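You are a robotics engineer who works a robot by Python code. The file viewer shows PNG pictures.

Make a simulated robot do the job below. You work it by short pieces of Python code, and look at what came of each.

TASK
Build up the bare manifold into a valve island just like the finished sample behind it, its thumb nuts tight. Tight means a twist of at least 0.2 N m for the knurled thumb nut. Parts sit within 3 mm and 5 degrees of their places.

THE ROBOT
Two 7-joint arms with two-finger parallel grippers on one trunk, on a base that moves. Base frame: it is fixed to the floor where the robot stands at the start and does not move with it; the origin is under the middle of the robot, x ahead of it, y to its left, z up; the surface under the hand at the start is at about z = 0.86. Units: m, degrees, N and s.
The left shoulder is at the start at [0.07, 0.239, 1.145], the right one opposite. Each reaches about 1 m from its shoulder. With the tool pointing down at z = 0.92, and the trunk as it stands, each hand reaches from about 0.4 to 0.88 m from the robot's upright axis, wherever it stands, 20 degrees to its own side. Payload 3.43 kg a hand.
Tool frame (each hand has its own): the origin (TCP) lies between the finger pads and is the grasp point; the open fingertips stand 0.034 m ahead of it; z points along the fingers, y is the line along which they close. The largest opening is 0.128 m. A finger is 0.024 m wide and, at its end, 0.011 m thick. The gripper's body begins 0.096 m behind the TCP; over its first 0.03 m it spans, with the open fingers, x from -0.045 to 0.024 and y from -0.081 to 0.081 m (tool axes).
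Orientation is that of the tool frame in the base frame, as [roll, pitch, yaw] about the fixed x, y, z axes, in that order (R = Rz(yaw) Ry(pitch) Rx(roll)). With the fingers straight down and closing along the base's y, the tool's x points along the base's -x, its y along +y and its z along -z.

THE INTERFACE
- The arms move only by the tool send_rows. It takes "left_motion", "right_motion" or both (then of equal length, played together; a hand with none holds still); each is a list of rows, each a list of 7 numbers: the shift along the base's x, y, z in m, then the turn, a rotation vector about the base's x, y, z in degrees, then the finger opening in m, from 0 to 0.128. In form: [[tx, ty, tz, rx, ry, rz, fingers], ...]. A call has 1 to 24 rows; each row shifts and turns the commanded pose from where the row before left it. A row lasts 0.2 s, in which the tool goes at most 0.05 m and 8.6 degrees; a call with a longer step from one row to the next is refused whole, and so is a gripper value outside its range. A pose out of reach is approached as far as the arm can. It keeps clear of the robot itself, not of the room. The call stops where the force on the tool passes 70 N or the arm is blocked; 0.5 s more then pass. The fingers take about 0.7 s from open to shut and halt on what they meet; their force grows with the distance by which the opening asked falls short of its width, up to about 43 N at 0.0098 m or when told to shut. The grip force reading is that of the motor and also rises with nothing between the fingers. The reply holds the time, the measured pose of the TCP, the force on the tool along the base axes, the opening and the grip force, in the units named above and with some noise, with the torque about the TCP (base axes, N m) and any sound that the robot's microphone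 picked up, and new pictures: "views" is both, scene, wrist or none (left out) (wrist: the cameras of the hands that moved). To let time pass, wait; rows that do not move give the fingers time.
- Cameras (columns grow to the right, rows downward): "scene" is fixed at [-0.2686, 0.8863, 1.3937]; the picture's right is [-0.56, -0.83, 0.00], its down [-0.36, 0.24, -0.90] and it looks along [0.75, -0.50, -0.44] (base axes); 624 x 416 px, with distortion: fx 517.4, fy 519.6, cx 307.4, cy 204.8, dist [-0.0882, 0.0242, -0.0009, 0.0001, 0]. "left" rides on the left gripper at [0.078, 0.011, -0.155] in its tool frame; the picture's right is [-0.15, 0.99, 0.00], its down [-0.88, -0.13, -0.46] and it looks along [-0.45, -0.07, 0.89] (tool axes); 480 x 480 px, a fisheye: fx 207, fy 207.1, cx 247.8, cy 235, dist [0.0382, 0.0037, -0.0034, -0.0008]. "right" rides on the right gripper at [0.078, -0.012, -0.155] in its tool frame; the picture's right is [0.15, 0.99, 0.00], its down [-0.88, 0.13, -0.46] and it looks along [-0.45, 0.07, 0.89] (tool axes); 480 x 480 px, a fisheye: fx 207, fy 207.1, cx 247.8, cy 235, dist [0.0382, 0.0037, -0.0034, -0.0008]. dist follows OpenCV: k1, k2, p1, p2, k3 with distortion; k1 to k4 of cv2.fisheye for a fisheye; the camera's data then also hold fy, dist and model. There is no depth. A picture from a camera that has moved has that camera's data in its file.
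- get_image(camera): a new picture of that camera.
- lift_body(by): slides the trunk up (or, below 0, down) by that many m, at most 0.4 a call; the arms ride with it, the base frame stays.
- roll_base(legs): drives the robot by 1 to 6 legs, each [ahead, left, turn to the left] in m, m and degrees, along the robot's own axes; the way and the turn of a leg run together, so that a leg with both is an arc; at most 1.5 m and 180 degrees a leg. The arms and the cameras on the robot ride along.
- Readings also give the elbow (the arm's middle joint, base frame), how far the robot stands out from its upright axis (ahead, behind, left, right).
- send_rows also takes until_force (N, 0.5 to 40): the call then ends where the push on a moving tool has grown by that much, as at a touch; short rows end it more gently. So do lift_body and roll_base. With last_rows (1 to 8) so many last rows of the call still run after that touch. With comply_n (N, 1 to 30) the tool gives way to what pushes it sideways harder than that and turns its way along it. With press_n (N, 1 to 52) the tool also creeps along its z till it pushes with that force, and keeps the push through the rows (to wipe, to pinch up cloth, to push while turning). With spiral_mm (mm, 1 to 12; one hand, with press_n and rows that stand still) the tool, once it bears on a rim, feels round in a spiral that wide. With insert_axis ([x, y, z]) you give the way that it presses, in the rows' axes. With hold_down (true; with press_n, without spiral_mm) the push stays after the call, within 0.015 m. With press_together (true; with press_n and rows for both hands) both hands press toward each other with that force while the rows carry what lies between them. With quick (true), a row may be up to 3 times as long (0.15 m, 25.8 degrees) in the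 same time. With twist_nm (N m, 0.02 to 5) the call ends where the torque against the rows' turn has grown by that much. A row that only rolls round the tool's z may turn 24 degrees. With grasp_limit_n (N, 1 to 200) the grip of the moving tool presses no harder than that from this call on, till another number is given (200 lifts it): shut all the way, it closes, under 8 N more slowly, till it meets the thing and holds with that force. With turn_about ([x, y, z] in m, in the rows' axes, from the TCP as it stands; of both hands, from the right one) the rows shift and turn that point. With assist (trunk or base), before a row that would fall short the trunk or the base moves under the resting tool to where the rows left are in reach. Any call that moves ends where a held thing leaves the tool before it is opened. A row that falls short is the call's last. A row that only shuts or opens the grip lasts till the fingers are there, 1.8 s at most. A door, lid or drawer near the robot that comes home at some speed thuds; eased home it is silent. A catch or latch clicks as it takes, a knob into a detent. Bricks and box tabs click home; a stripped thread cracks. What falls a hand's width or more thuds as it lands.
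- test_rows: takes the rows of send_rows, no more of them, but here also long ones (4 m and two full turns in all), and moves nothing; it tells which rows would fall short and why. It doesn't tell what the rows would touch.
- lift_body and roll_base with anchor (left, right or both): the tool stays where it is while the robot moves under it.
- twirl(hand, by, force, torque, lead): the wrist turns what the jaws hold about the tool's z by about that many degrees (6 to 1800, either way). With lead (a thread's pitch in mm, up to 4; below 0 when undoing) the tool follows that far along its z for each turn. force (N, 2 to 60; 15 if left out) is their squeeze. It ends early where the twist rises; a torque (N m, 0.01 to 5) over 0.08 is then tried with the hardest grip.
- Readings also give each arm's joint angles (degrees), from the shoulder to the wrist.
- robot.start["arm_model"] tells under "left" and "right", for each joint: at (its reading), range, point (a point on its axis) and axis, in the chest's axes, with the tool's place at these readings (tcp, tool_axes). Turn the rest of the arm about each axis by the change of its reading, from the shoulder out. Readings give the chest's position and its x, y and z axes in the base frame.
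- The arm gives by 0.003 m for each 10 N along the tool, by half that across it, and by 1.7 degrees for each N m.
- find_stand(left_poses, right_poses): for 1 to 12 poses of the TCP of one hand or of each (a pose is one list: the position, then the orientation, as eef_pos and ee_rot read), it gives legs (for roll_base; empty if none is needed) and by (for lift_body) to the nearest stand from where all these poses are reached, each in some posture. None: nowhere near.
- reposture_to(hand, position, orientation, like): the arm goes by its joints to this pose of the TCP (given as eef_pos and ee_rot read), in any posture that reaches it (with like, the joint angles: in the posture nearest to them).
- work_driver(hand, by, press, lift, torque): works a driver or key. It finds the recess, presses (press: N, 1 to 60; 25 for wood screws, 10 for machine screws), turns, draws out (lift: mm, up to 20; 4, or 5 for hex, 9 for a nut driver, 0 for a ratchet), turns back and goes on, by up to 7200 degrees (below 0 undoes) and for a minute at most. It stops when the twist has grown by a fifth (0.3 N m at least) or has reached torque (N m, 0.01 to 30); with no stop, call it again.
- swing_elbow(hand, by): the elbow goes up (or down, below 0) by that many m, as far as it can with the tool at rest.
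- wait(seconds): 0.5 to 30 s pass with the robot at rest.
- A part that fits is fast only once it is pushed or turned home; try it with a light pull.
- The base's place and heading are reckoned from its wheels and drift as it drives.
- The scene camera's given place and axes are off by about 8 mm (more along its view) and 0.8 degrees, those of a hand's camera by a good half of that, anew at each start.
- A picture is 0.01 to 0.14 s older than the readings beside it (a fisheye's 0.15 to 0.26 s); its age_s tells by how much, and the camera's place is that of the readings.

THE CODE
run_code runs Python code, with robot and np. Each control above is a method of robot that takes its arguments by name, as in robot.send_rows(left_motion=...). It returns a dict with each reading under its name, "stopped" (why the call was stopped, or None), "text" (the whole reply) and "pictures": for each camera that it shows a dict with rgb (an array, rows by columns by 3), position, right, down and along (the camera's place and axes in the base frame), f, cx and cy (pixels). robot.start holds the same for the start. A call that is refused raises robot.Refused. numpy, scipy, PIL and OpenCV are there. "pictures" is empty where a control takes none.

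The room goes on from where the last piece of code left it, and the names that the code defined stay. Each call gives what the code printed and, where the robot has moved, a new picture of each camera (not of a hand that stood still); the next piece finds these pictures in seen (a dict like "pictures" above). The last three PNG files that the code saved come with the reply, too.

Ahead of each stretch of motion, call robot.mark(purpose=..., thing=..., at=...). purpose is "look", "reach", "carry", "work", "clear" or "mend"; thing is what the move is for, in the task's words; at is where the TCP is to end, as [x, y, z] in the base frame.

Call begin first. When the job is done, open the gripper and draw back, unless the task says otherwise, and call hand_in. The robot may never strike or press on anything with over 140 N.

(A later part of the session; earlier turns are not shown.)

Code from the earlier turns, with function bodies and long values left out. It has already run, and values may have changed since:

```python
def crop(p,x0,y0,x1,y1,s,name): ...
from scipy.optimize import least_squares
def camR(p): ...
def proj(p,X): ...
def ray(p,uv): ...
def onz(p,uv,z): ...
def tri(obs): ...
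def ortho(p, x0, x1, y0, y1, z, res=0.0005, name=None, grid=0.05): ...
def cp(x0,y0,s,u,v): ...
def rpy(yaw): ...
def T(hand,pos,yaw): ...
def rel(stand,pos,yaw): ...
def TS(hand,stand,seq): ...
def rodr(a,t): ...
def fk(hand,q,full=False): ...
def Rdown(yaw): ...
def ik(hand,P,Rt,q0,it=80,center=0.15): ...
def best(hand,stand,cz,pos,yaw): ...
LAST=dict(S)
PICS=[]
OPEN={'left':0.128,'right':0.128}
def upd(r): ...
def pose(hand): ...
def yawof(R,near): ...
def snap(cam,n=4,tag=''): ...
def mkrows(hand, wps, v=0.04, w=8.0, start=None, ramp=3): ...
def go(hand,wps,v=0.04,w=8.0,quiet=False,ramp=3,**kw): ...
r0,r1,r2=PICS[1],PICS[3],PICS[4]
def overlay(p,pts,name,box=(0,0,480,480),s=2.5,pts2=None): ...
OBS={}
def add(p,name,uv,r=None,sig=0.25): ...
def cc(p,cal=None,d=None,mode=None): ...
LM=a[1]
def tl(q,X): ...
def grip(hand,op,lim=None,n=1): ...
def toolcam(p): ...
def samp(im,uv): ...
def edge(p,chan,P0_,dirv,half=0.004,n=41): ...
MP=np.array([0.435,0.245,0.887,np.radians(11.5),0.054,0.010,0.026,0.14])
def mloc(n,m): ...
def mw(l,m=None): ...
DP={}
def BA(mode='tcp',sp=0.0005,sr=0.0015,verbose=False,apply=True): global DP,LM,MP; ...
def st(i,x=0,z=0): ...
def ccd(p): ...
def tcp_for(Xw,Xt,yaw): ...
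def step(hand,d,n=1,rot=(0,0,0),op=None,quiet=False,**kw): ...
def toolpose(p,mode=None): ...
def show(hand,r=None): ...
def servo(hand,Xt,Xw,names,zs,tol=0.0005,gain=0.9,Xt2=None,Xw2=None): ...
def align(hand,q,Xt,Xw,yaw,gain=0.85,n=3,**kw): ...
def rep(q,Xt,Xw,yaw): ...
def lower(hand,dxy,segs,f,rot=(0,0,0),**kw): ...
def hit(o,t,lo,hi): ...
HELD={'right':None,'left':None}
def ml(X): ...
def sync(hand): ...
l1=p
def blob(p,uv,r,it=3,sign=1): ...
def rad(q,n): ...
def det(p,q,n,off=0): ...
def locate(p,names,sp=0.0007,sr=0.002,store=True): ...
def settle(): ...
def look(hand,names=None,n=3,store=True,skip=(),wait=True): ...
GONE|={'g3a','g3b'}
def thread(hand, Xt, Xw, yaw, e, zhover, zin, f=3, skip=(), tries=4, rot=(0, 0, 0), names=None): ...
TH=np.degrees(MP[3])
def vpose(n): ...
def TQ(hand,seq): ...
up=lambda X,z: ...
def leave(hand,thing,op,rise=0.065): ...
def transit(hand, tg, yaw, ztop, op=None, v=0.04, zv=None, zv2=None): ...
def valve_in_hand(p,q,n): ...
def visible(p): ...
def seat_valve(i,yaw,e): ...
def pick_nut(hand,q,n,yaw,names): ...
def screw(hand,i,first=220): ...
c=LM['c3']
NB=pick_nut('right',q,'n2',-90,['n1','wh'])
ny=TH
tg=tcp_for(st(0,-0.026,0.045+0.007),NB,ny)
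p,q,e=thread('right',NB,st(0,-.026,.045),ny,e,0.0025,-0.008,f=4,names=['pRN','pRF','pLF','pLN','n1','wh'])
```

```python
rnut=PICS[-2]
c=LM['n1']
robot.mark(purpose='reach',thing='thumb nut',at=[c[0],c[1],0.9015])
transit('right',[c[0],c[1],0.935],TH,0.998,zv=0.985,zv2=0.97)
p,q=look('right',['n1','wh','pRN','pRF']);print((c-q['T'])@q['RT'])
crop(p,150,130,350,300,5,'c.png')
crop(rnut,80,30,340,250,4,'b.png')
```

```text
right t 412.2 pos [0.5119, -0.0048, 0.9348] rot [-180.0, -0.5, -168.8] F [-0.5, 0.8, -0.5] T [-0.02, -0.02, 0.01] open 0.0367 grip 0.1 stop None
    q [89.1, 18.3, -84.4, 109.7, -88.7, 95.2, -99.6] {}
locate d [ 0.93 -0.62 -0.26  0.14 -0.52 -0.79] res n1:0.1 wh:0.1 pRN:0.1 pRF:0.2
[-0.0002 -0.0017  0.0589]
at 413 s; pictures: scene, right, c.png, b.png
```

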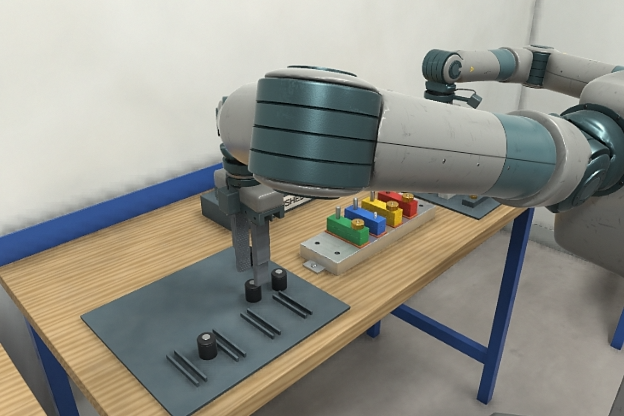

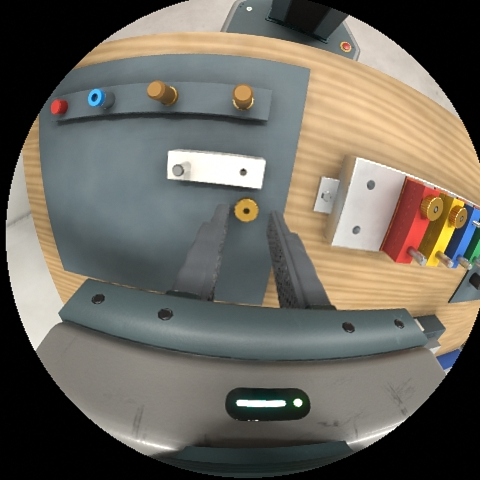

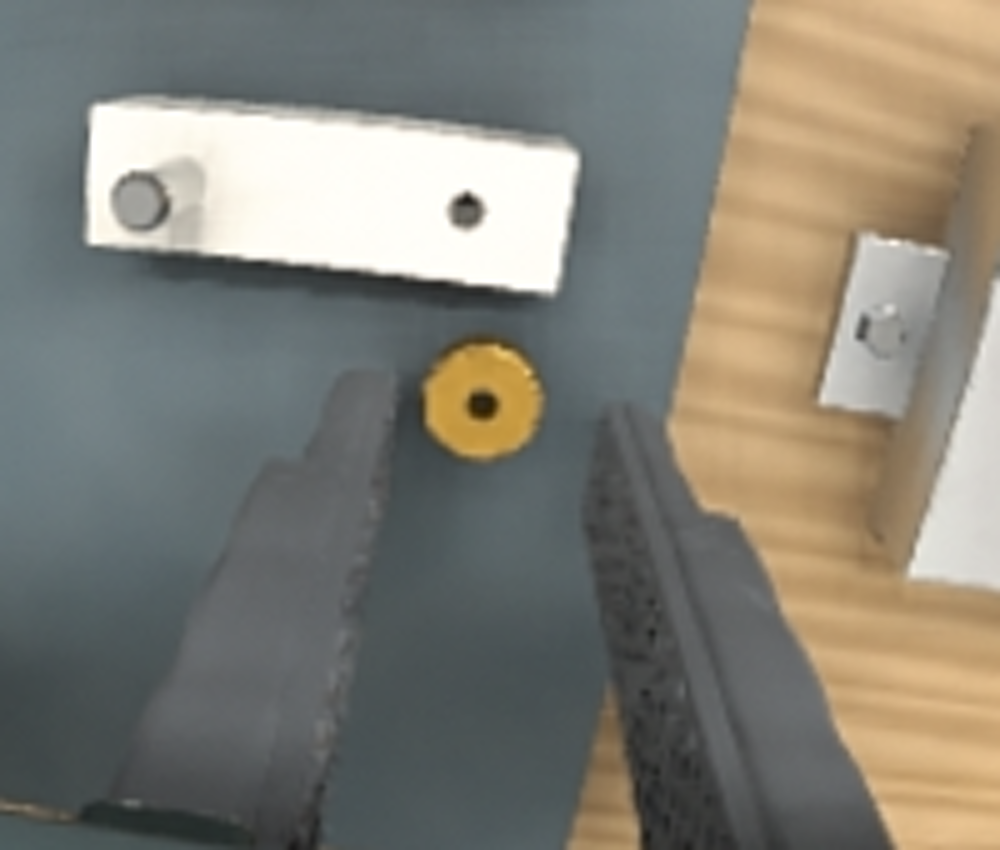

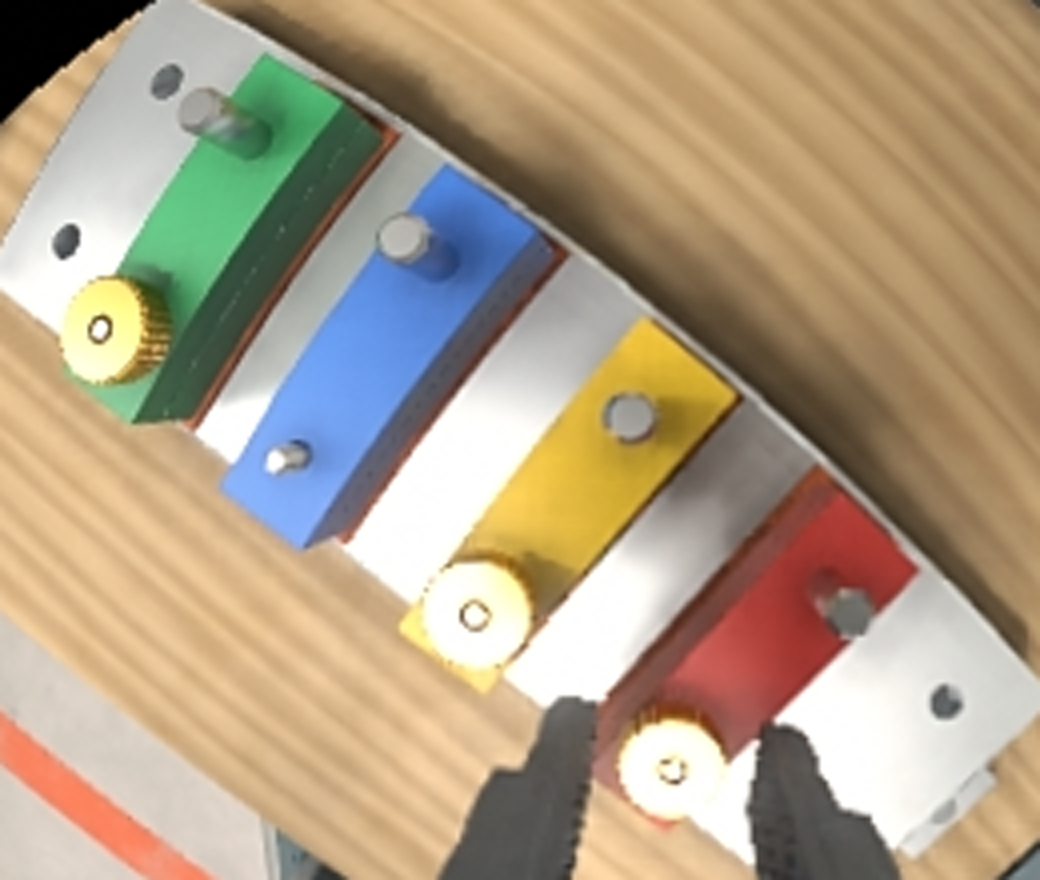

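```python
rn1=p
locate(rnut,['pRF','pLF','pLN','n1'],0.001,0.003)
for i,uv in enumerate([(852,614),(630,416),(401,239),(197,109)]): add(rnut,'A%d'%i,cp(80,30,4,*uv),sig=.3)
for i,uv in [(0,(673,770)),(1,(474,616)),(3,(99,329))]: add(rnut,'N%d'%i,cp(80,30,4,*uv),sig=.3)
crop(rn1,40,70,280,130,5,'c.png')
NB=pick_nut('right',q,'n1',TH,['wh','pRN','pRF'])
ny=TH
tg=tcp_for(st(2,-0.026,0.045+0.007),NB,ny);print(tg)
robot.mark(purpose='carry',thing='thumb nut',at=[tg[0],tg[1],0.963])
transit('right',tg,ny,1.003,zv=0.97,zv2=0.994)
NM=['pRN','pRF','pLF','pLN','wh','c1','c2']
p,q=look('right',NM);e=rep(q,NB,st(2,-.026,.045),ny)
overlay(p,{**{k:proj(q,LM[k]) for k in NM},**{'S%d'%i:proj(q,st(i,-.026,.045)) for i in range(4)}},'b.png',(80,130,420,320),3.5)
```

```text
locate d [-0.37  0.2   0.47  0.36  0.1  -2.49] res pRF:0.2 pLF:0.1 pLN:0.1 n1:0.3
right t 414.0 pos [0.5123, -0.007, 0.9022] rot [180.0, 0.1, -169.0] F [-0.6, 0.3, -0.2] T [0.03, 0.01, 0.02] open 0.0367 grip 0.2 stop None
    q [86.4, 18.7, -86.4, 110.6, -92.6, 93.3, -99.3] {}
right t 415.5 pos [0.5124, -0.0071, 0.9022] rot [179.7, 0.3, -169.0] F [-0.5, -0.6, -0.2] T [0.02, 0.01, -0.03] open 0.0226 grip 25.1 stop None
    q [86.4, 18.8, -86.4, 110.7, -92.7, 93.2, -99.4] {'left_mean force': [0.28, 0.14, -0.21], 'right_mean force': [-0.13, 0.09, 0.1]}
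locate d [ 0.19 -0.26 -0.13 -0.34 -0.02 -0.71] res wh:0.0 pRN:0.1 pRF:0.2
nut in hand [-0.0002  0.0002  0.0261]
[0.4059 0.2675 0.9774]
right t 418.6 pos [0.4083, 0.2676, 0.9775] rot [-179.7, -0.2, -168.5] F [-0.3, 0.5, -0.1] T [0.01, -0.04, 0.01] open 0.0226 grip 25.3 stop None
    q [95.4, -19.4, -83.7, 85.4, -85.3, 95.1, -86.2] {}
locate d [ 0.45  0.1  -0.92 -3.21  4.65 -1.06] res pRN:0.1 pRF:0.1 pLF:0.2 pLN:0.1 wh:0.2 c1:0.7 c2:0.3
ERR mm [ 2.51 -0.56  7.45] rot deg [-0.54  0.44  0.33]
at 419 s; pictures: scene, right, c.png, a.png, b.png
```

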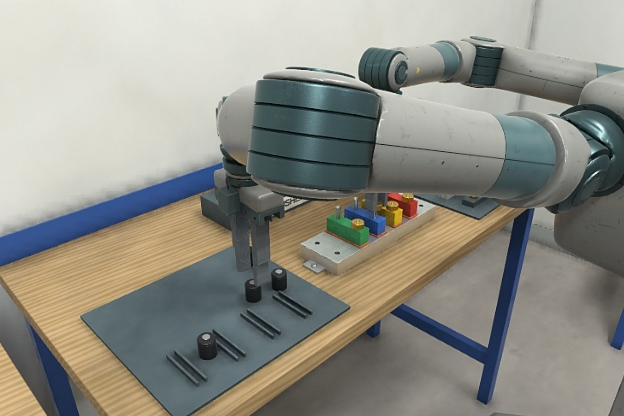

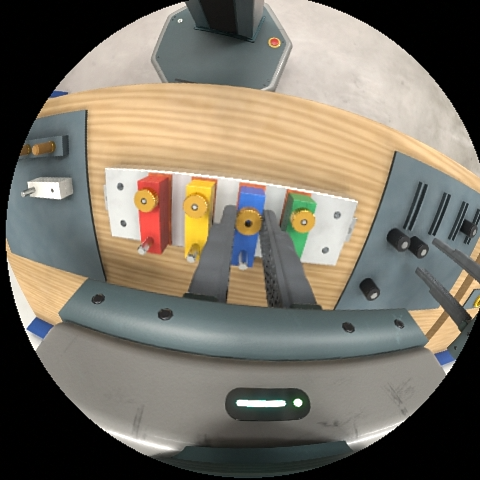

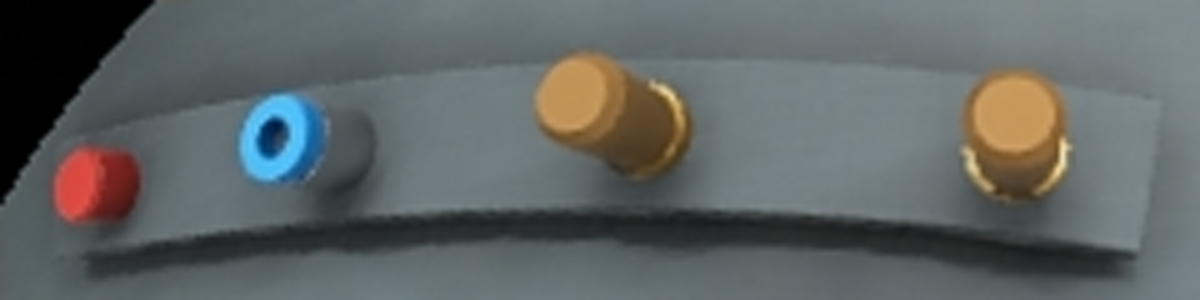

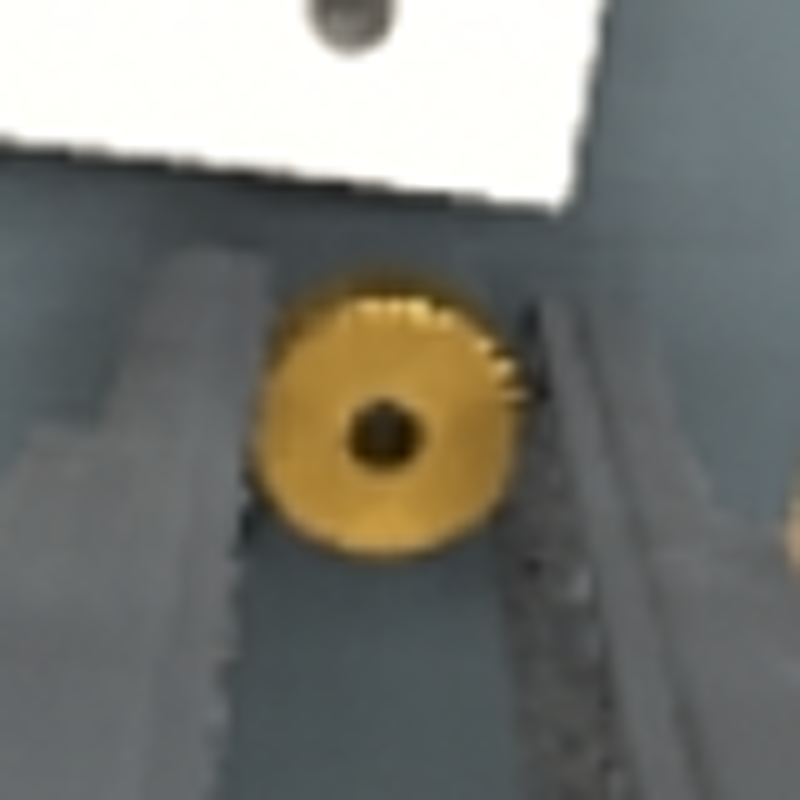

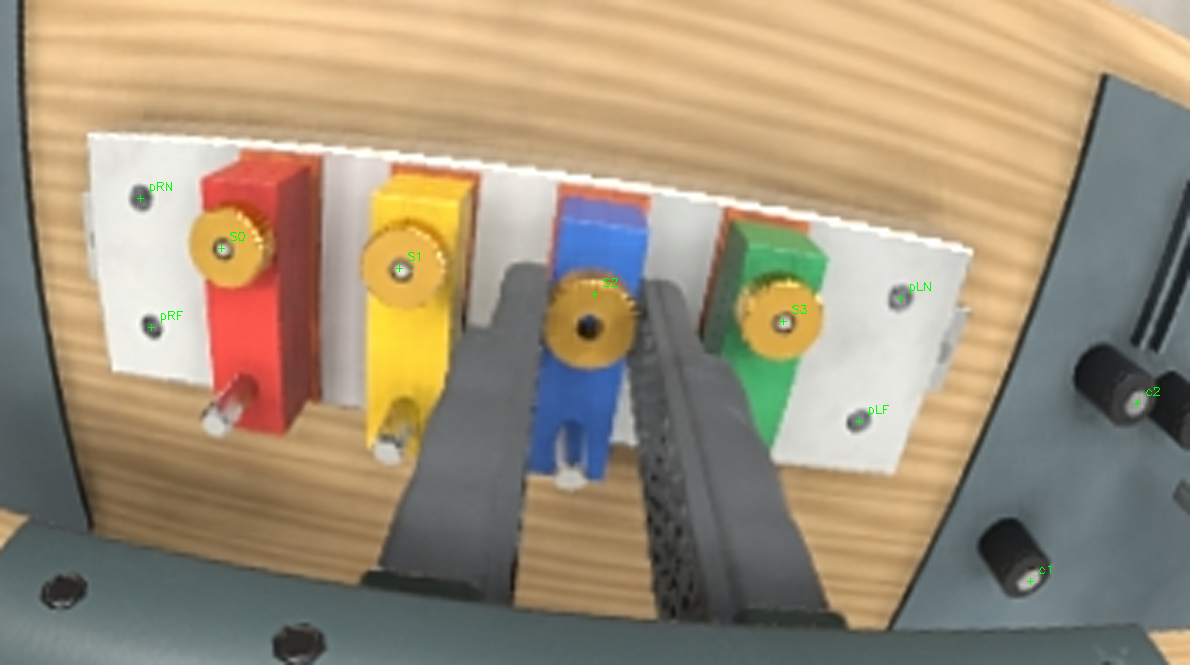

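```python
for k in ('c1','c2'): OBS.pop((p['id'],k),None)
NM=['pRN','pRF','pLF','pLN','wh']
q=locate(p,NM,0.001,0.003);e=rep(q,NB,st(2,-.026,.045),ny);rb=p
for i,uv in [(0,(223,248)),(1,(401,270)),(3,(784,322))]: add(rb,'N%d'%i,cp(80,130,3.5,*uv),sig=.3)
for i,uv in [(0,(216,426)),(1,(388,452)),(2,(570,477))]: add(rb,'A%d'%i,cp(80,130,3.5,*uv),sig=.5)
p,q,e=thread('right',NB,st(2,-.026,.045),ny,e,0.0025,-0.008,f=4,names=NM)
if -0.0095<e[2]<-0.0063: screw('right',2)
```

```text
locate d [ 0.01 -0.34 -0.68 -0.18  0.34 -0.33] res pRN:0.1 pRF:0.1 pLF:0.2 pLN:0.2 wh:0.1
ERR mm [ 2.23 -0.89  7.69] rot deg [-0.37  0.19  0.37]
right t 419.8 pos [0.4049, 0.2678, 0.9738] rot [-179.6, -0.2, -168.4] F [-0.6, -0.1, -1.2] T [0.01, 0.03, 0.0] open 0.0226 grip 25.2 stop None
    q [95.1, -19.5, -84.1, 85.7, -85.6, 94.8, -85.9] {}
locate d [ 0.42 -0.39 -0.62 -0.29  0.47 -1.55] res pRN:0.1 pRF:0.2 pLF:0.1 pLN:0.1 wh:0.1
ERR mm [0.05 0.28 2.85] rot deg [-0.4   0.19  0.38]
right t 421.9 pos [0.4065, 0.2684, 0.9632] rot [-179.5, 0.0, -168.5] F [0.5, -1.1, -0.6] T [-0.05, -0.01, 0.02] open 0.0226 grip 25.3 stop stopped in row 6 (right hand): the force on the tool changed by as much as was asked; the commanded pose now lies on the row's line, as far along as the tool got
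    q [94.3, -19.6, -85.0, 85.8, -86.3, 94.2, -85.7] {}
locate d [-0.46 -0.77 -0.21  0.23 -0.16  1.15] res pRN:0.1 pRF:0.2 pLF:0.1 pLN:0.1 wh:0.0
ERR mm [-0.19  0.47 -6.36] rot deg [-0.55 -0.05  0.4 ]
meanF [1.67, -2.76, -0.23]
right t 423.6 pos [0.4061, 0.2679, 0.9631] rot [-179.8, 0.0, -168.5] F [0.7, 0.5, 0.1] T [0.01, -0.03, -0.01] open 0.0226 grip 24.7 stop stopped in row 2 (right hand): the force on the tool changed by as much as was asked; the commanded pose now lies on the row's line, as far along as the tool got
    q [94.3, -19.4, -85.0, 86.1, -86.3, 94.0, -85.7] {}
locate d [-0.53 -0.69 -1.04 -0.9  -0.63  0.52] res pRN:0.1 pRF:0.1 pLF:0.3 pLN:0.3 wh:0.1
ERR mm [-0.29 -0.07 -7.74] rot deg [-0.34  0.02  0.41]
meanF [0.45, 0.07, 0.33]
right t 427.5 pos [0.4048, 0.2674, 0.9622] rot [-179.6, -0.2, -29.1] F [3.3, 0.5, 3.3] T [0.01, -0.04, 0.03] open 0.0226 grip 24.7 stop None
    q [102.3, -18.9, -92.5, 86.9, -78.5, 83.9, 134.0] {}
right t 497.0 pos [0.4049, 0.2686, 0.9595] rot [-179.4, -0.2, 114.2] F [-0.1, -0.1, -0.2] T [0.01, -0.02, 0.01] open 0.0353 grip 0.0 stop the twist at the wrist rose to the torque asked for
    q [98.3, -19.0, -89.5, 85.9, -81.6, 88.1, -9.4] {'left_mean force': [0.21, 0.15, -0.15], 'right_mean force': [-0.74, -0.26, 0.04], 'fingers rolled': 1291.0, 'strokes': 11}
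-65.79999999999998
locate d [ 0.8  -0.34 -0.52 -0.97  0.67 -7.47] res pLF:0.6 pLN:0.5
ERR mm [  1.27   0.07 -11.66] rot deg [-0.06  0.71 -0.44]
at 497 s; pictures: scene, right, a.png, b.png
```

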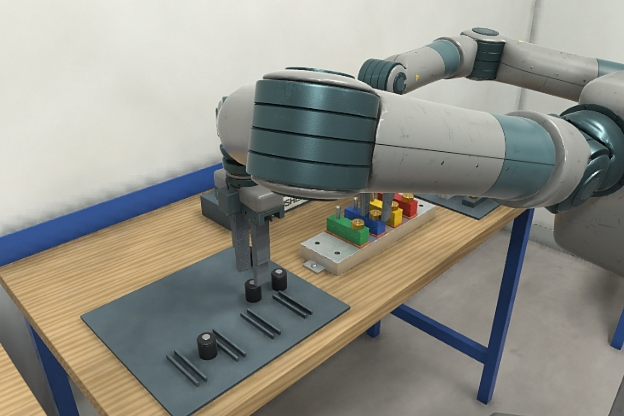

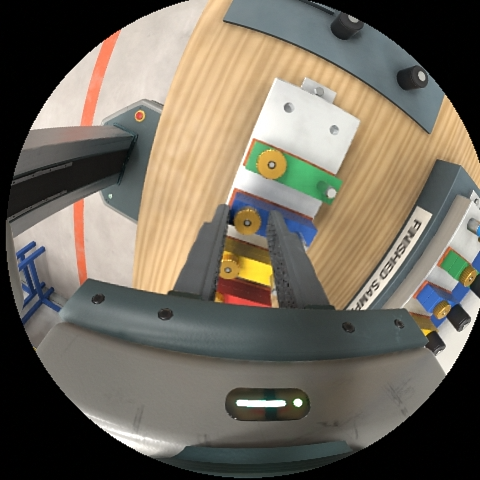

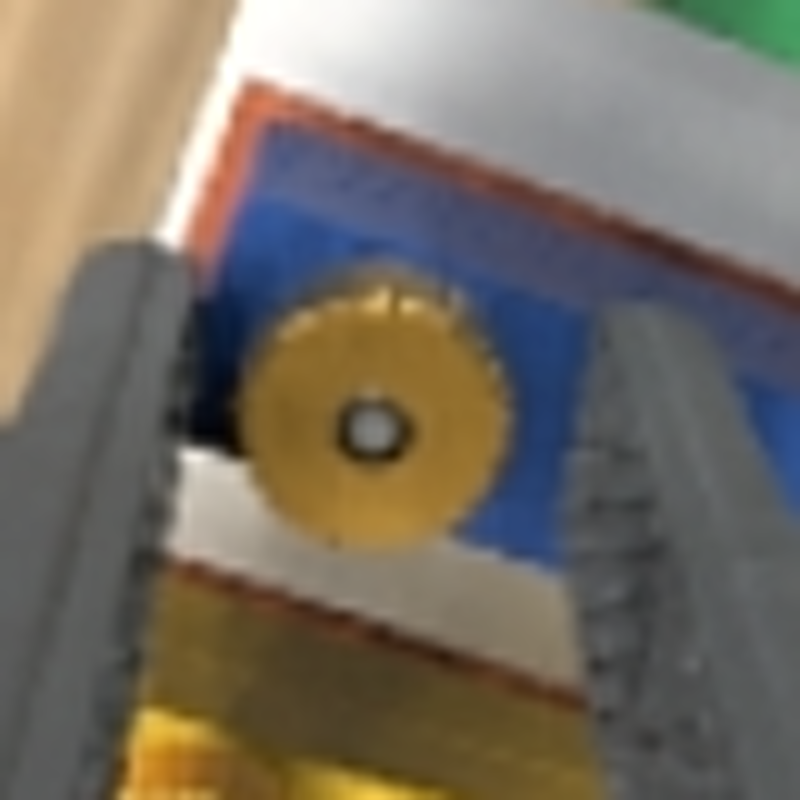

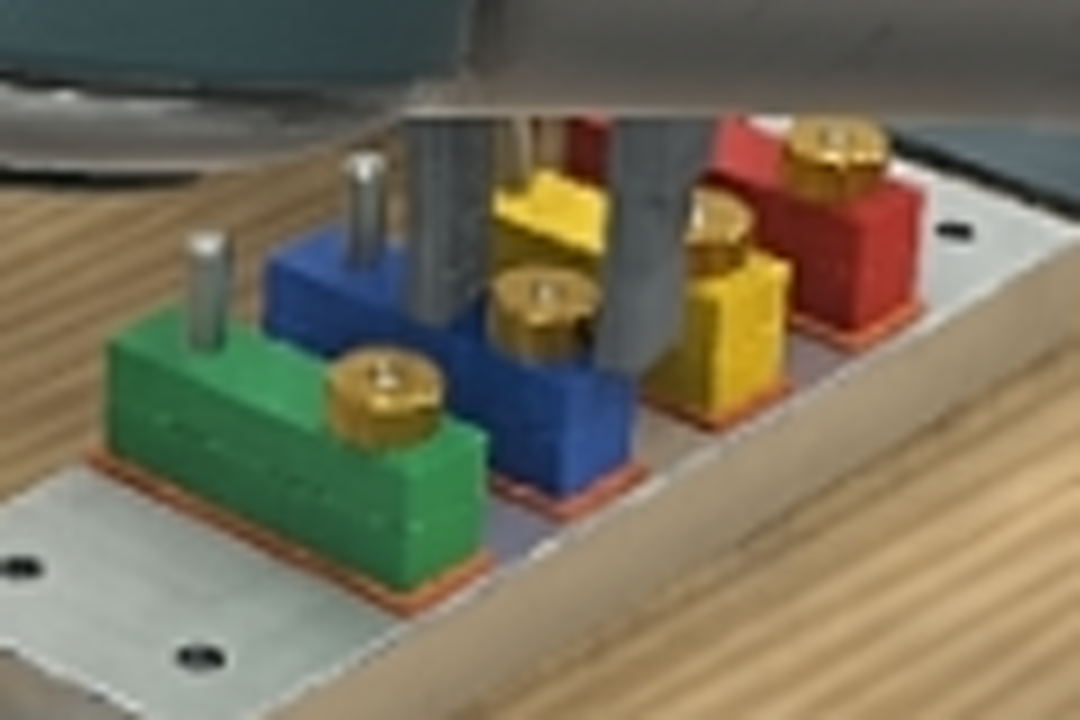

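```python
for k,uv in dict(fR=(76,187),fB=(272,139),fS2=(572,97),fS1=(1013,113)).items(): add(rn1,k,cp(40,70,5,*uv),sig=.3)
BA('avg',sp=0.0008,sr=0.002);TH=np.degrees(MP[3])
for k in ['fR','fB','fS2','fS1','c1','c2','c3','c4']: print(k,LM[k],ml(LM[k]))
for k in ['A0','A1','A2','A3','N0','N1','N3']: print(k,ml(LM[k]))
crop(r1,310,60,450,190,7,'a.png')
crop(l1,0,160,130,270,8,'b.png')
ortho(ccd(rn1),0.38,0.48,-0.28,-0.01,0.876,0.00025,'c.png',0.02)
```

```text
avg cost 258.7 dof 1026
right [-5.78  0.78 11.95 -2.78 10.43  8.67] +- [0.29 0.19 0.45 0.64 1.1  0.66]
left [  4.23  -4.12   3.64   2.37   0.11 -10.79] +- [0.32 0.22 0.45 0.79 1.17 0.69]
scene [-6.23  2.02  9.07  6.92  4.91 -5.07] +- [1.99 1.14 2.4  1.15 2.92 1.37]
manifold [0.4367 0.2456 0.8878 0.1929 0.0551 0.01   0.026  0.1401] 11.052127605335576 +- [0.15 0.15 0.42 0.55 0.06 0.04 0.04 0.1 ]
fR [ 0.4528 -0.2487  0.8925] [-0.079  -0.4883  0.0046]
fB [ 0.4391 -0.1808  0.9026] [-0.0794 -0.419   0.0148]
fS2 [ 0.4254 -0.1132  0.9133] [-0.0799 -0.35    0.0255]
fS1 [ 0.4114 -0.0446  0.9122] [-0.0805 -0.28    0.0244]
c1 [0.4816 0.5176 0.8967] [0.0962 0.2583 0.0089]
c2 [0.3817 0.5078 0.8968] [-0.0037  0.2678  0.009 ]
c3 [0.3783 0.5615 0.8969] [0.0032 0.3212 0.0091]
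c4 [0.2948 0.685  0.897 ] [-0.0551  0.4584  0.0092]
A0 [ 0.0268 -0.0836  0.0559]
A1 [ 0.0265 -0.0266  0.0574]
A2 [0.0266 0.0279 0.058 ]
A3 [0.0255 0.0822 0.0583]
N0 [-0.026  -0.0828  0.0439]
N1 [-0.026  -0.0272  0.0452]
N3 [-0.0261  0.0829  0.045 ]
at 497 s; pictures: a.png, b.png, c.png
```

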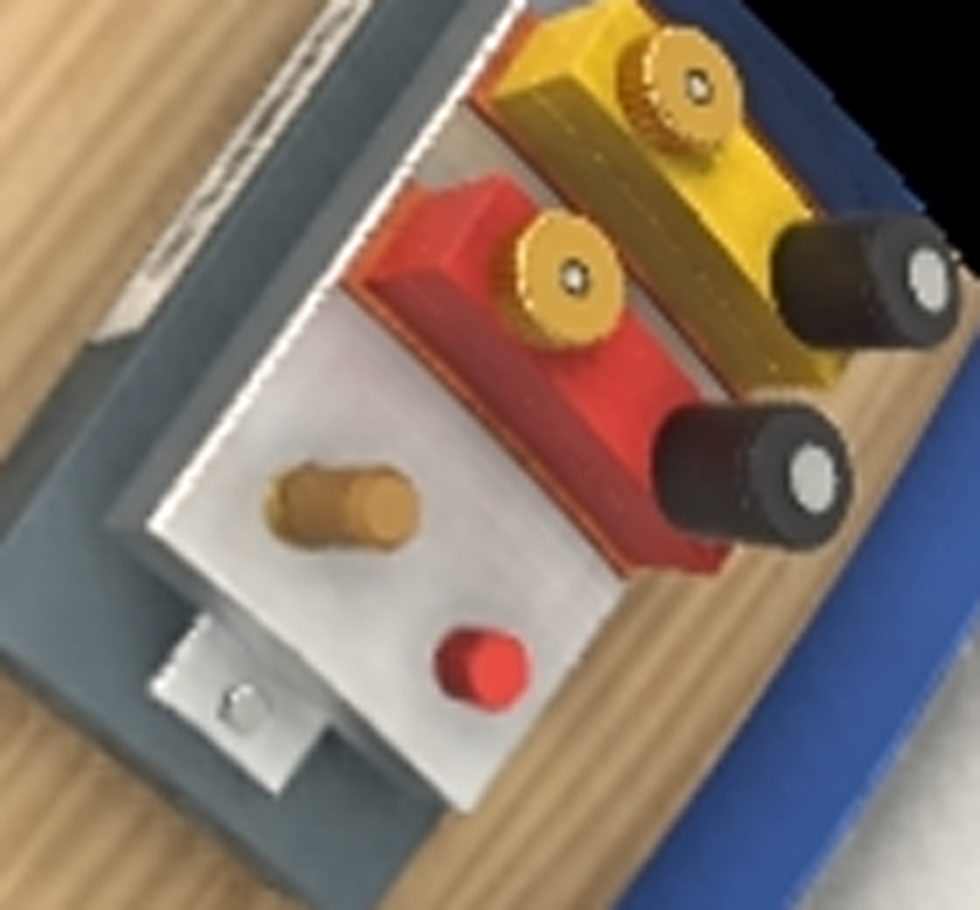

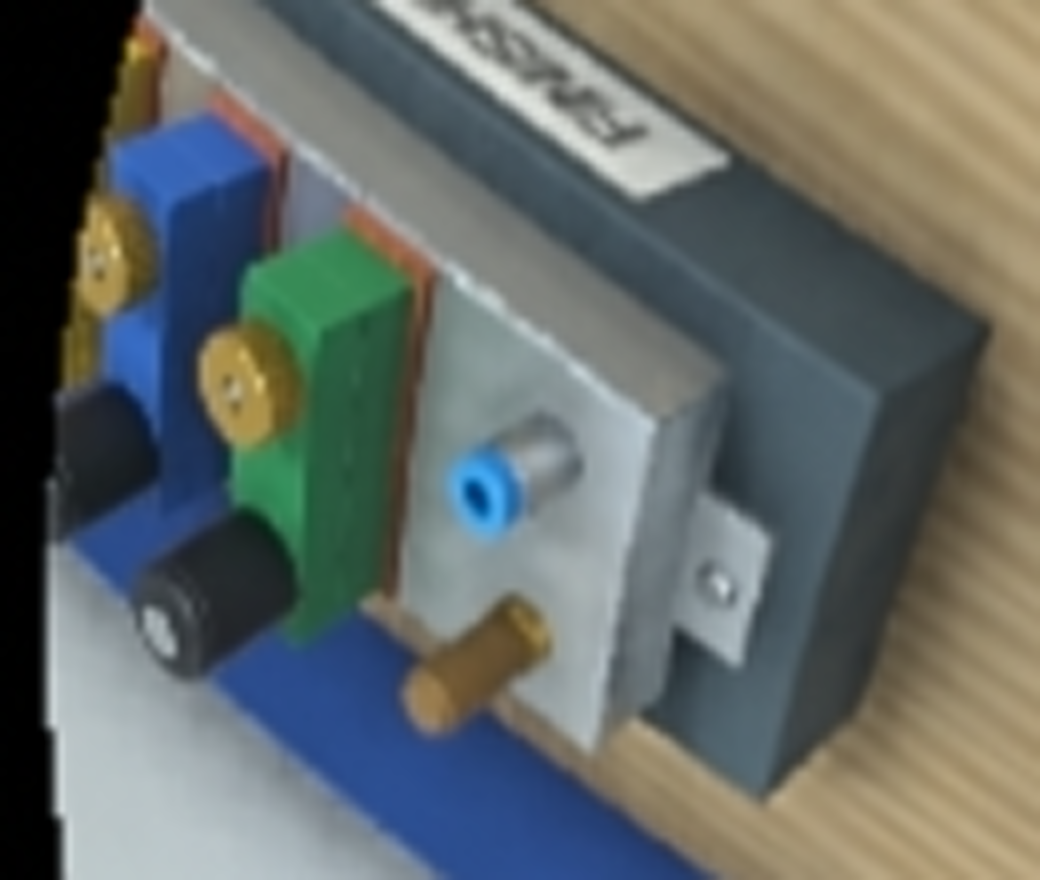

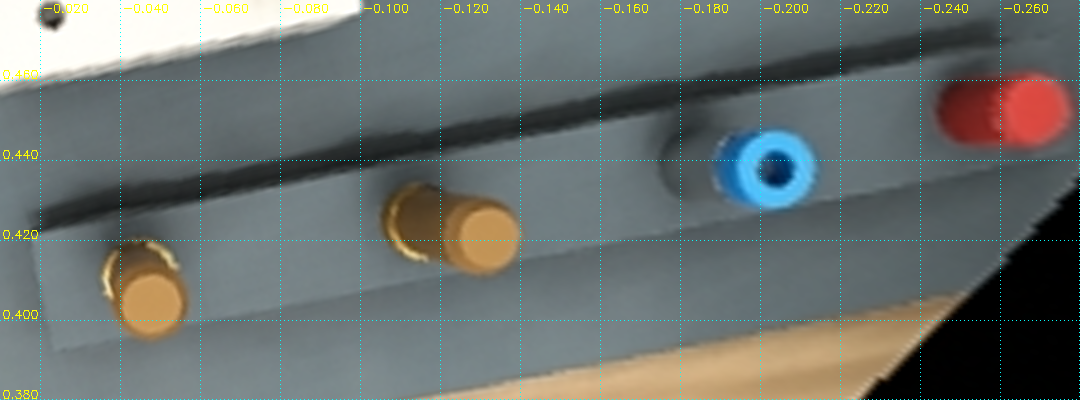

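```python
c=LM['fR']
robot.mark(purpose='reach',thing='red plug',at=[c[0],c[1],0.9155])
transit('right',[c[0],c[1],0.945],TH,1.0,op=0.034,zv=0.988,zv2=0.975)
p,q=look('right',['wh'],store=False);rfr=p;print((c-q['T'])@q['RT'])
overlay(p,{k:proj(q,LM[k]) for k in ['fR','fB','fS1','fS2','wh']},'b.png',(170,130,450,310),4)
c=LM['c3']
robot.mark(purpose='reach',thing='coil',at=[c[0],c[1],0.910])
p,q=look('left',['pLF','pLN','c1','c2','c3'],wait=False);print((c-q['T'])@q['RT'])
def pick_coil(q,n,yaw,names):
    align('left',q,np.array([0,0,0.013]),LM[n],yaw,gain=0.95,n=4)
    grip('left',0.0,40)
    p,q=look('left',names,wait=False);GONE.add(n)
    zt=((LM[n]-q['T'])@q['RT'])[2]
    tc=toolcam(p);CT=onz(tc,blob(p,proj(tc,[0,0,zt]),9.5,6,-1),zt);print('coil in hand',CT,(LM[n]-q['T'])@q['RT'])
    overlay(p,{'c':proj(tc,CT),'b':proj(tc,CT+[0.014,0,0.033])},'a.png',(210,190,290,270),10)
    HELD['left']=([-.018,-.018,0.01],[.018,.018,0.047])
    return CT+[0,0,0.033]
CB=pick_coil(q,'c3',95,['pLF','pLN','c1','c2'])
```

```text
right t 501.3 pos [0.4522, -0.2504, 0.9453] rot [179.9, -0.2, -169.4] F [-0.8, -0.1, -0.1] T [-0.01, -0.01, -0.01] open 0.0353 grip 0.1 stop None
    q [86.6, 54.7, -78.6, 131.6, -85.6, 97.5, -113.6] {}
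locate d [ 0.37  0.21  0.44  1.   -0.25 -0.71] res wh:0.0
[-0.      0.0026  0.053 ]
locate d [ 0.29  0.02  0.32 -2.46  0.46  2.46] res pLF:0.5 pLN:0.2 c1:0.3 c2:0.1 c3:0.1
[-0.0008 -0.0001  0.0486]
left t 503.0 pos [0.3783, 0.561, 0.9101] rot [-180.0, 0.2, -84.8] F [-0.9, 0.3, -0.2] T [0.01, 0.0, 0.03] open 0.0424 grip 0.1 stop None
    q [16.4, 106.1, -29.8, 120.8, -83.1, 71.3, -61.5] {}
left t 503.6 pos [0.378, 0.5612, 0.9104] rot [179.9, 0.2, -85.1] F [0.7, 0.1, 0.7] T [0.01, 0.02, 0.03] open 0.0266 grip 43.2 stop None
    q [16.4, 106.1, -29.9, 120.8, -83.0, 71.4, -61.8] {'left_mean force': [-0.16, 0.22, 0.33], 'right_mean force': [0.1, 0.09, 0.04]}
locate d [ 0.46  0.08  0.39 -2.34  0.54 -3.34] res pLF:0.2 pLN:0.1 c1:0.1 c2:0.2
coil in hand [-0.0012  0.0001  0.0137] [-0.0009 -0.0006  0.0137]
at 504 s; pictures: scene, right, left, b.png, a.png
```

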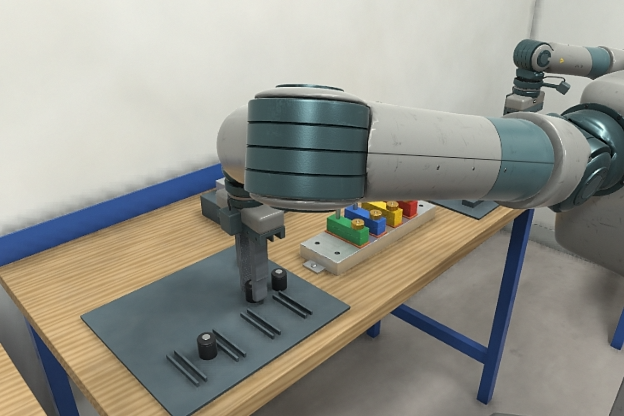

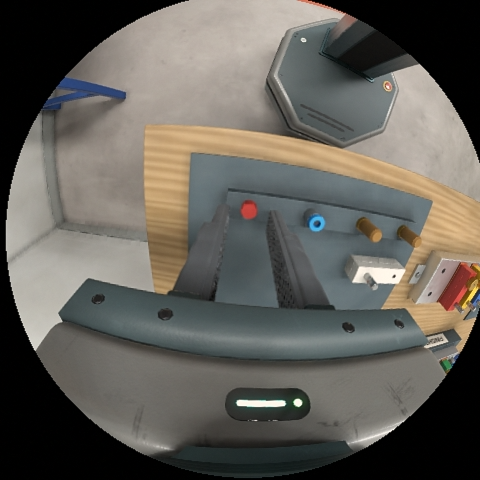

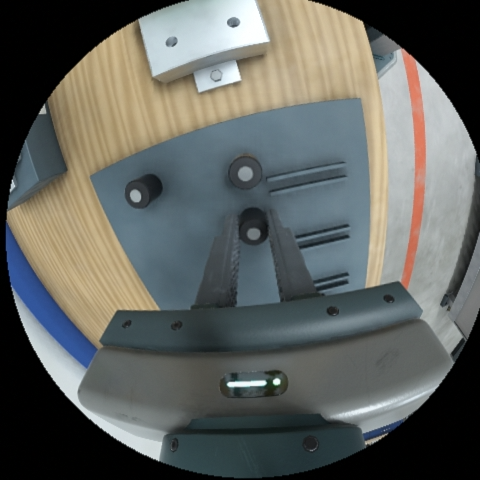

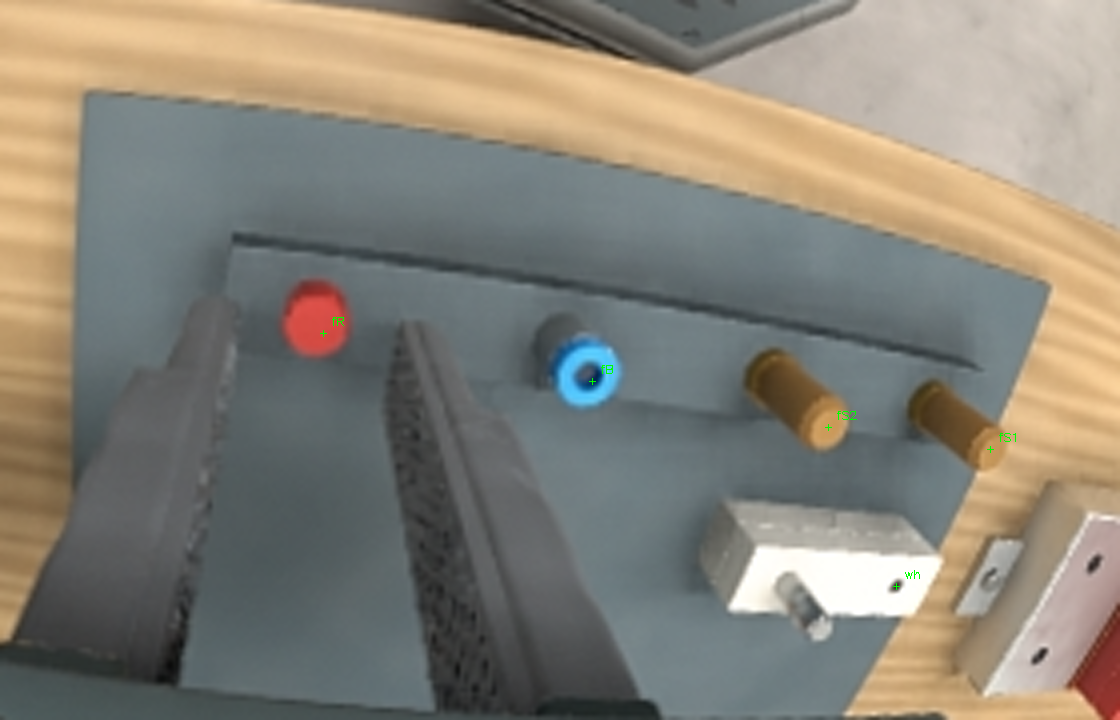

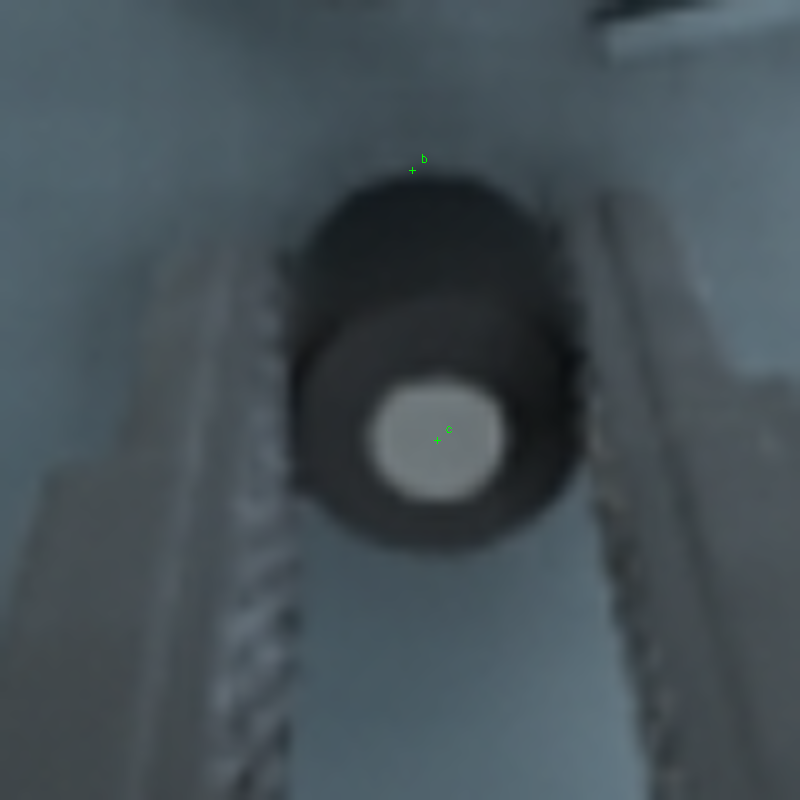

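```python
for i in range(4):
    print(i,[(j,np.round((ml(onz(ccd(PICS[j]),OBS[(j,n)][0],MP[2]+0.0575))-[0.026,(i-1.5)*MP[4],0.0575])[:2]*1e3,1)) for j,n in OBS if n=='A%d'%i])
AT={i:mw([0.0262,(i-1.5)*MP[4]+dy,0.0575]) for i,dy in enumerate([-0.0003,0.0006,0,-0.0003])}
cy=TH
tg=tcp_for(AT[0]+[0,0,0.007],CB,cy);print(tg)
robot.mark(purpose='carry',thing='coil',at=[tg[0],tg[1],0.968])
transit('left',tg,cy,1.018,zv=0.965,zv2=1.008)
NM=['pRN','pRF','pLF','pLN','wh']
p,q=look('left',NM);e=rep(q,CB,AT[0],cy)
tc=toolcam(p);print(onz(tc,blob(p,proj(tc,CB-[0,0,.033]),9.5,6,-1),CB[2]-.033))
overlay(p,{**{k:proj(q,LM[k]) for k in NM},**{'S%d'%i:proj(q,st(i,-.026,.045)) for i in range(4)},**{'A%d'%i:proj(q,AT[i]) for i in range(4)}},'b.png',(110,130,430,300),3.7)
```

```text
0 [(90, array([2. , 2.4])), (102, array([ 0.6, -0.6])), (106, array([ 1.2, -0.3]))]
1 [(90, array([-0.1,  1.5])), (102, array([0.6, 0.9])), (106, array([0.8, 0.9]))]
2 [(90, array([0.6, 0.1])), (102, array([0.5, 0.6])), (106, array([1. , 0.5]))]
3 [(90, array([-0.8, -0.5])), (102, array([-0.5,  0.2]))]
[0.4772 0.169  0.999 ]
left t 508.2 pos [0.4795, 0.1702, 0.9987] rot [-179.7, 0.1, -168.7] F [-0.4, -0.4, -0.4] T [0.02, 0.01, 0.0] open 0.0266 grip 43.1 stop None
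    q [-50.4, 144.8, 55.1, 124.8, -67.8, 65.3, -93.8] {}
locate d [ 0.43  0.48  0.03 -0.26 -0.43  2.47] res pRN:0.4 pRF:0.6 pLF:0.1 pLN:0.2 wh:0.5
ERR mm [3.66 1.08 6.5 ] rot deg [-0.31 -0.11  0.44]
[-0.0013  0.0001  0.0137]
at 509 s; pictures: scene, left, b.png
```

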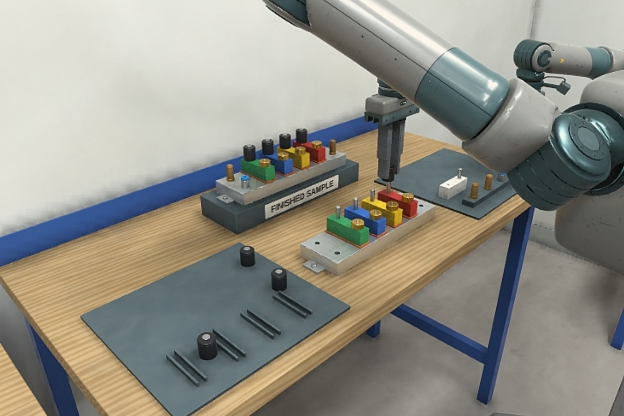

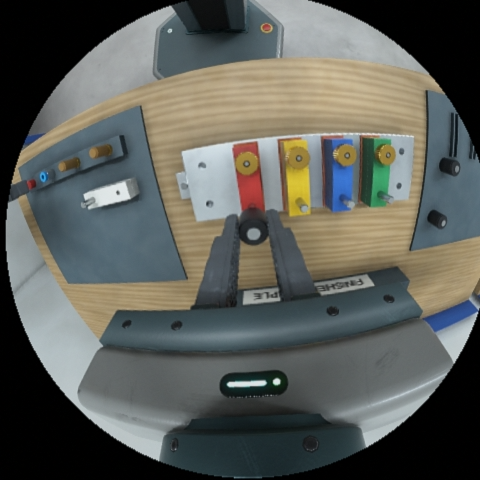

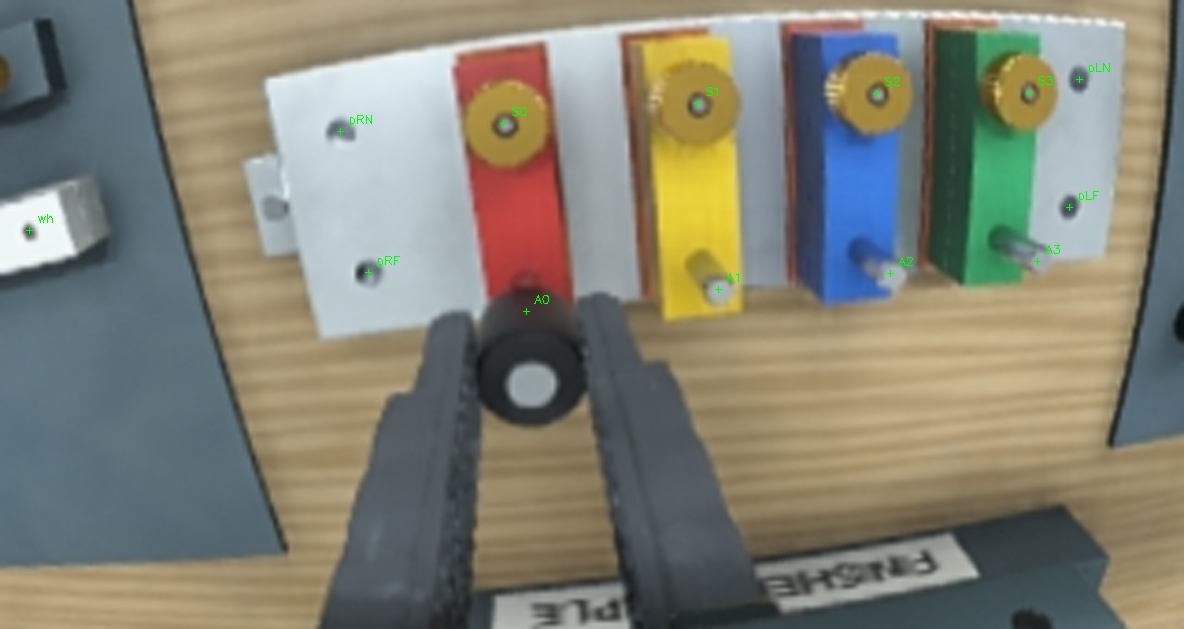

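```python
for i in range(4): LM['N%d'%i]=st(i,-.026,.045)
def circ(p,q,X,r,sign=1,off=np.zeros(2),half=0.0022,chan=None,ret=False):
    lum=p['f32']@np.array([.3,.59,.11],np.float32) if chan is None else chan
    a=np.arange(32)*2*np.pi/32;D=np.stack([np.cos(a),np.sin(a),0*a],1);c=np.array(X,float);rr=r
    for it in range(3):
        ts=np.linspace(rr-half,rr+half,23)
        v=samp(lum,proj(q,c+D[:,None,:]*ts[None,:,None])+off)
        g=np.gradient(v,axis=1)*sign; gm=g.max(1); w=np.clip(g-0.6*gm[:,None],0,None); t=(w@ts)/(w.sum(1)+1e-9)
        wt=np.clip(gm/(np.percentile(gm,70)+1e-6),0,1); wt[wt<0.25]=0
        s=least_squares(lambda x:np.r_[wt*(t-D[:,:2]@x[:2]-x[2])/0.0002,(x[2]-r)/0.0001],[0,0,rr],loss='soft_l1',x_scale=1e-3)
        c[:2]+=s.x[:2];rr=s.x[2]
    return (c,rr) if ret else proj(q,c)+off
_det=det
def det(p,q,n,off=0):
    if n[0]=='p': 
        u=_det(p,q,n,off);return circ(p,q,LM[n],0.0047,off=u-proj(q,LM[n]))
    if n[0]=='N': return circ(p,q,LM[n],0.0033,half=0.0016)
    return _det(p,q,n,off)
for n in NM[:4]: print(n,circ(p,q,LM[n],0.0047,ret=True)[1])
for i in range(4): print(circ(p,q,LM['N%d'%i],0.0033,half=.0016,ret=True)[1])
def locate(p,names,sp=0.0007,sr=0.002,store=True):
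    d=np.zeros(6);pr=np.array([sp]*3+[sr]*3)
    fit=lambda X,uv,d:least_squares(lambda d:np.r_[((proj(cc(p,d=d),X)-uv)/0.2).ravel(),d/pr],d,x_scale=1e-3,loss='soft_l1',f_scale=2.).x
    first=[n for n in names if n[0]!='N'] or names
    for nm in (first,names,names):
        q=cc(p,d=d); uv=np.array([det(p,q,n) for n in nm]); X=np.array([LM[n] for n in nm]); d=fit(X,uv,d)
    e=np.linalg.norm(proj(cc(p,d=d),X)-uv,axis=1)
    if (e>1.).any() and (e<=1.).sum()>=2:
        k=e<=1.; d=fit(X[k],uv[k],d); e=np.linalg.norm(proj(cc(p,d=d),X)-uv,axis=1)
    print('locate d',np.round(d*1e3,2),'res',' '.join('%s:%.1f'%a for a in zip(names,e)))
    if store:
        for n,u,ee in zip(names,uv,e):
            if ee<0.8: OBS[(p['id'],n)]=(u,0.25)
    DP[p['id']]=d
    return cc(p,d=d)
NM=['pRN','pRF','pLF','pLN','wh','N0','N1','N2','N3']
q=locate(p,NM,0.001,0.003);lc0=p
AT[0]=mw([0.0266,-1.5*MP[4]-0.0004,0.0575])
e=rep(q,CB,AT[0],cy)
for i,uv in [(1,(718,291)),(2,(893,273))]: print(i,ml(onz(q,cp(110,130,3.7,*uv),MP[2]+.0575))-[0.026,(i-1.5)*MP[4],0.0575])
print(TQ('left',[(up(tg,.955),TH)]))
```

```text
pRN 0.004517937881399528
pRF 0.004948577952639964
pLF 0.004790933712136942
pLN 0.004942244366112961
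0.0036673506873588766
0.0037019805499158027
0.0037059811077186223
0.0036915721051870624
locate d [ 0.03 -0.19 -0.13  1.88 -0.98  1.29] res pRN:0.3 pRF:0.2 pLF:0.0 pLN:0.1 wh:0.0 N0:0.1 N1:0.2 N2:0.1 N3:0.0
ERR mm [2.87 0.53 6.34] rot deg [-0.18 -0.14  0.37]
1 [ 0.0003  0.0002 -0.    ]
2 [-0.      0.0007 -0.    ]
every row is in reach
at 509 s; pictures: scene
```

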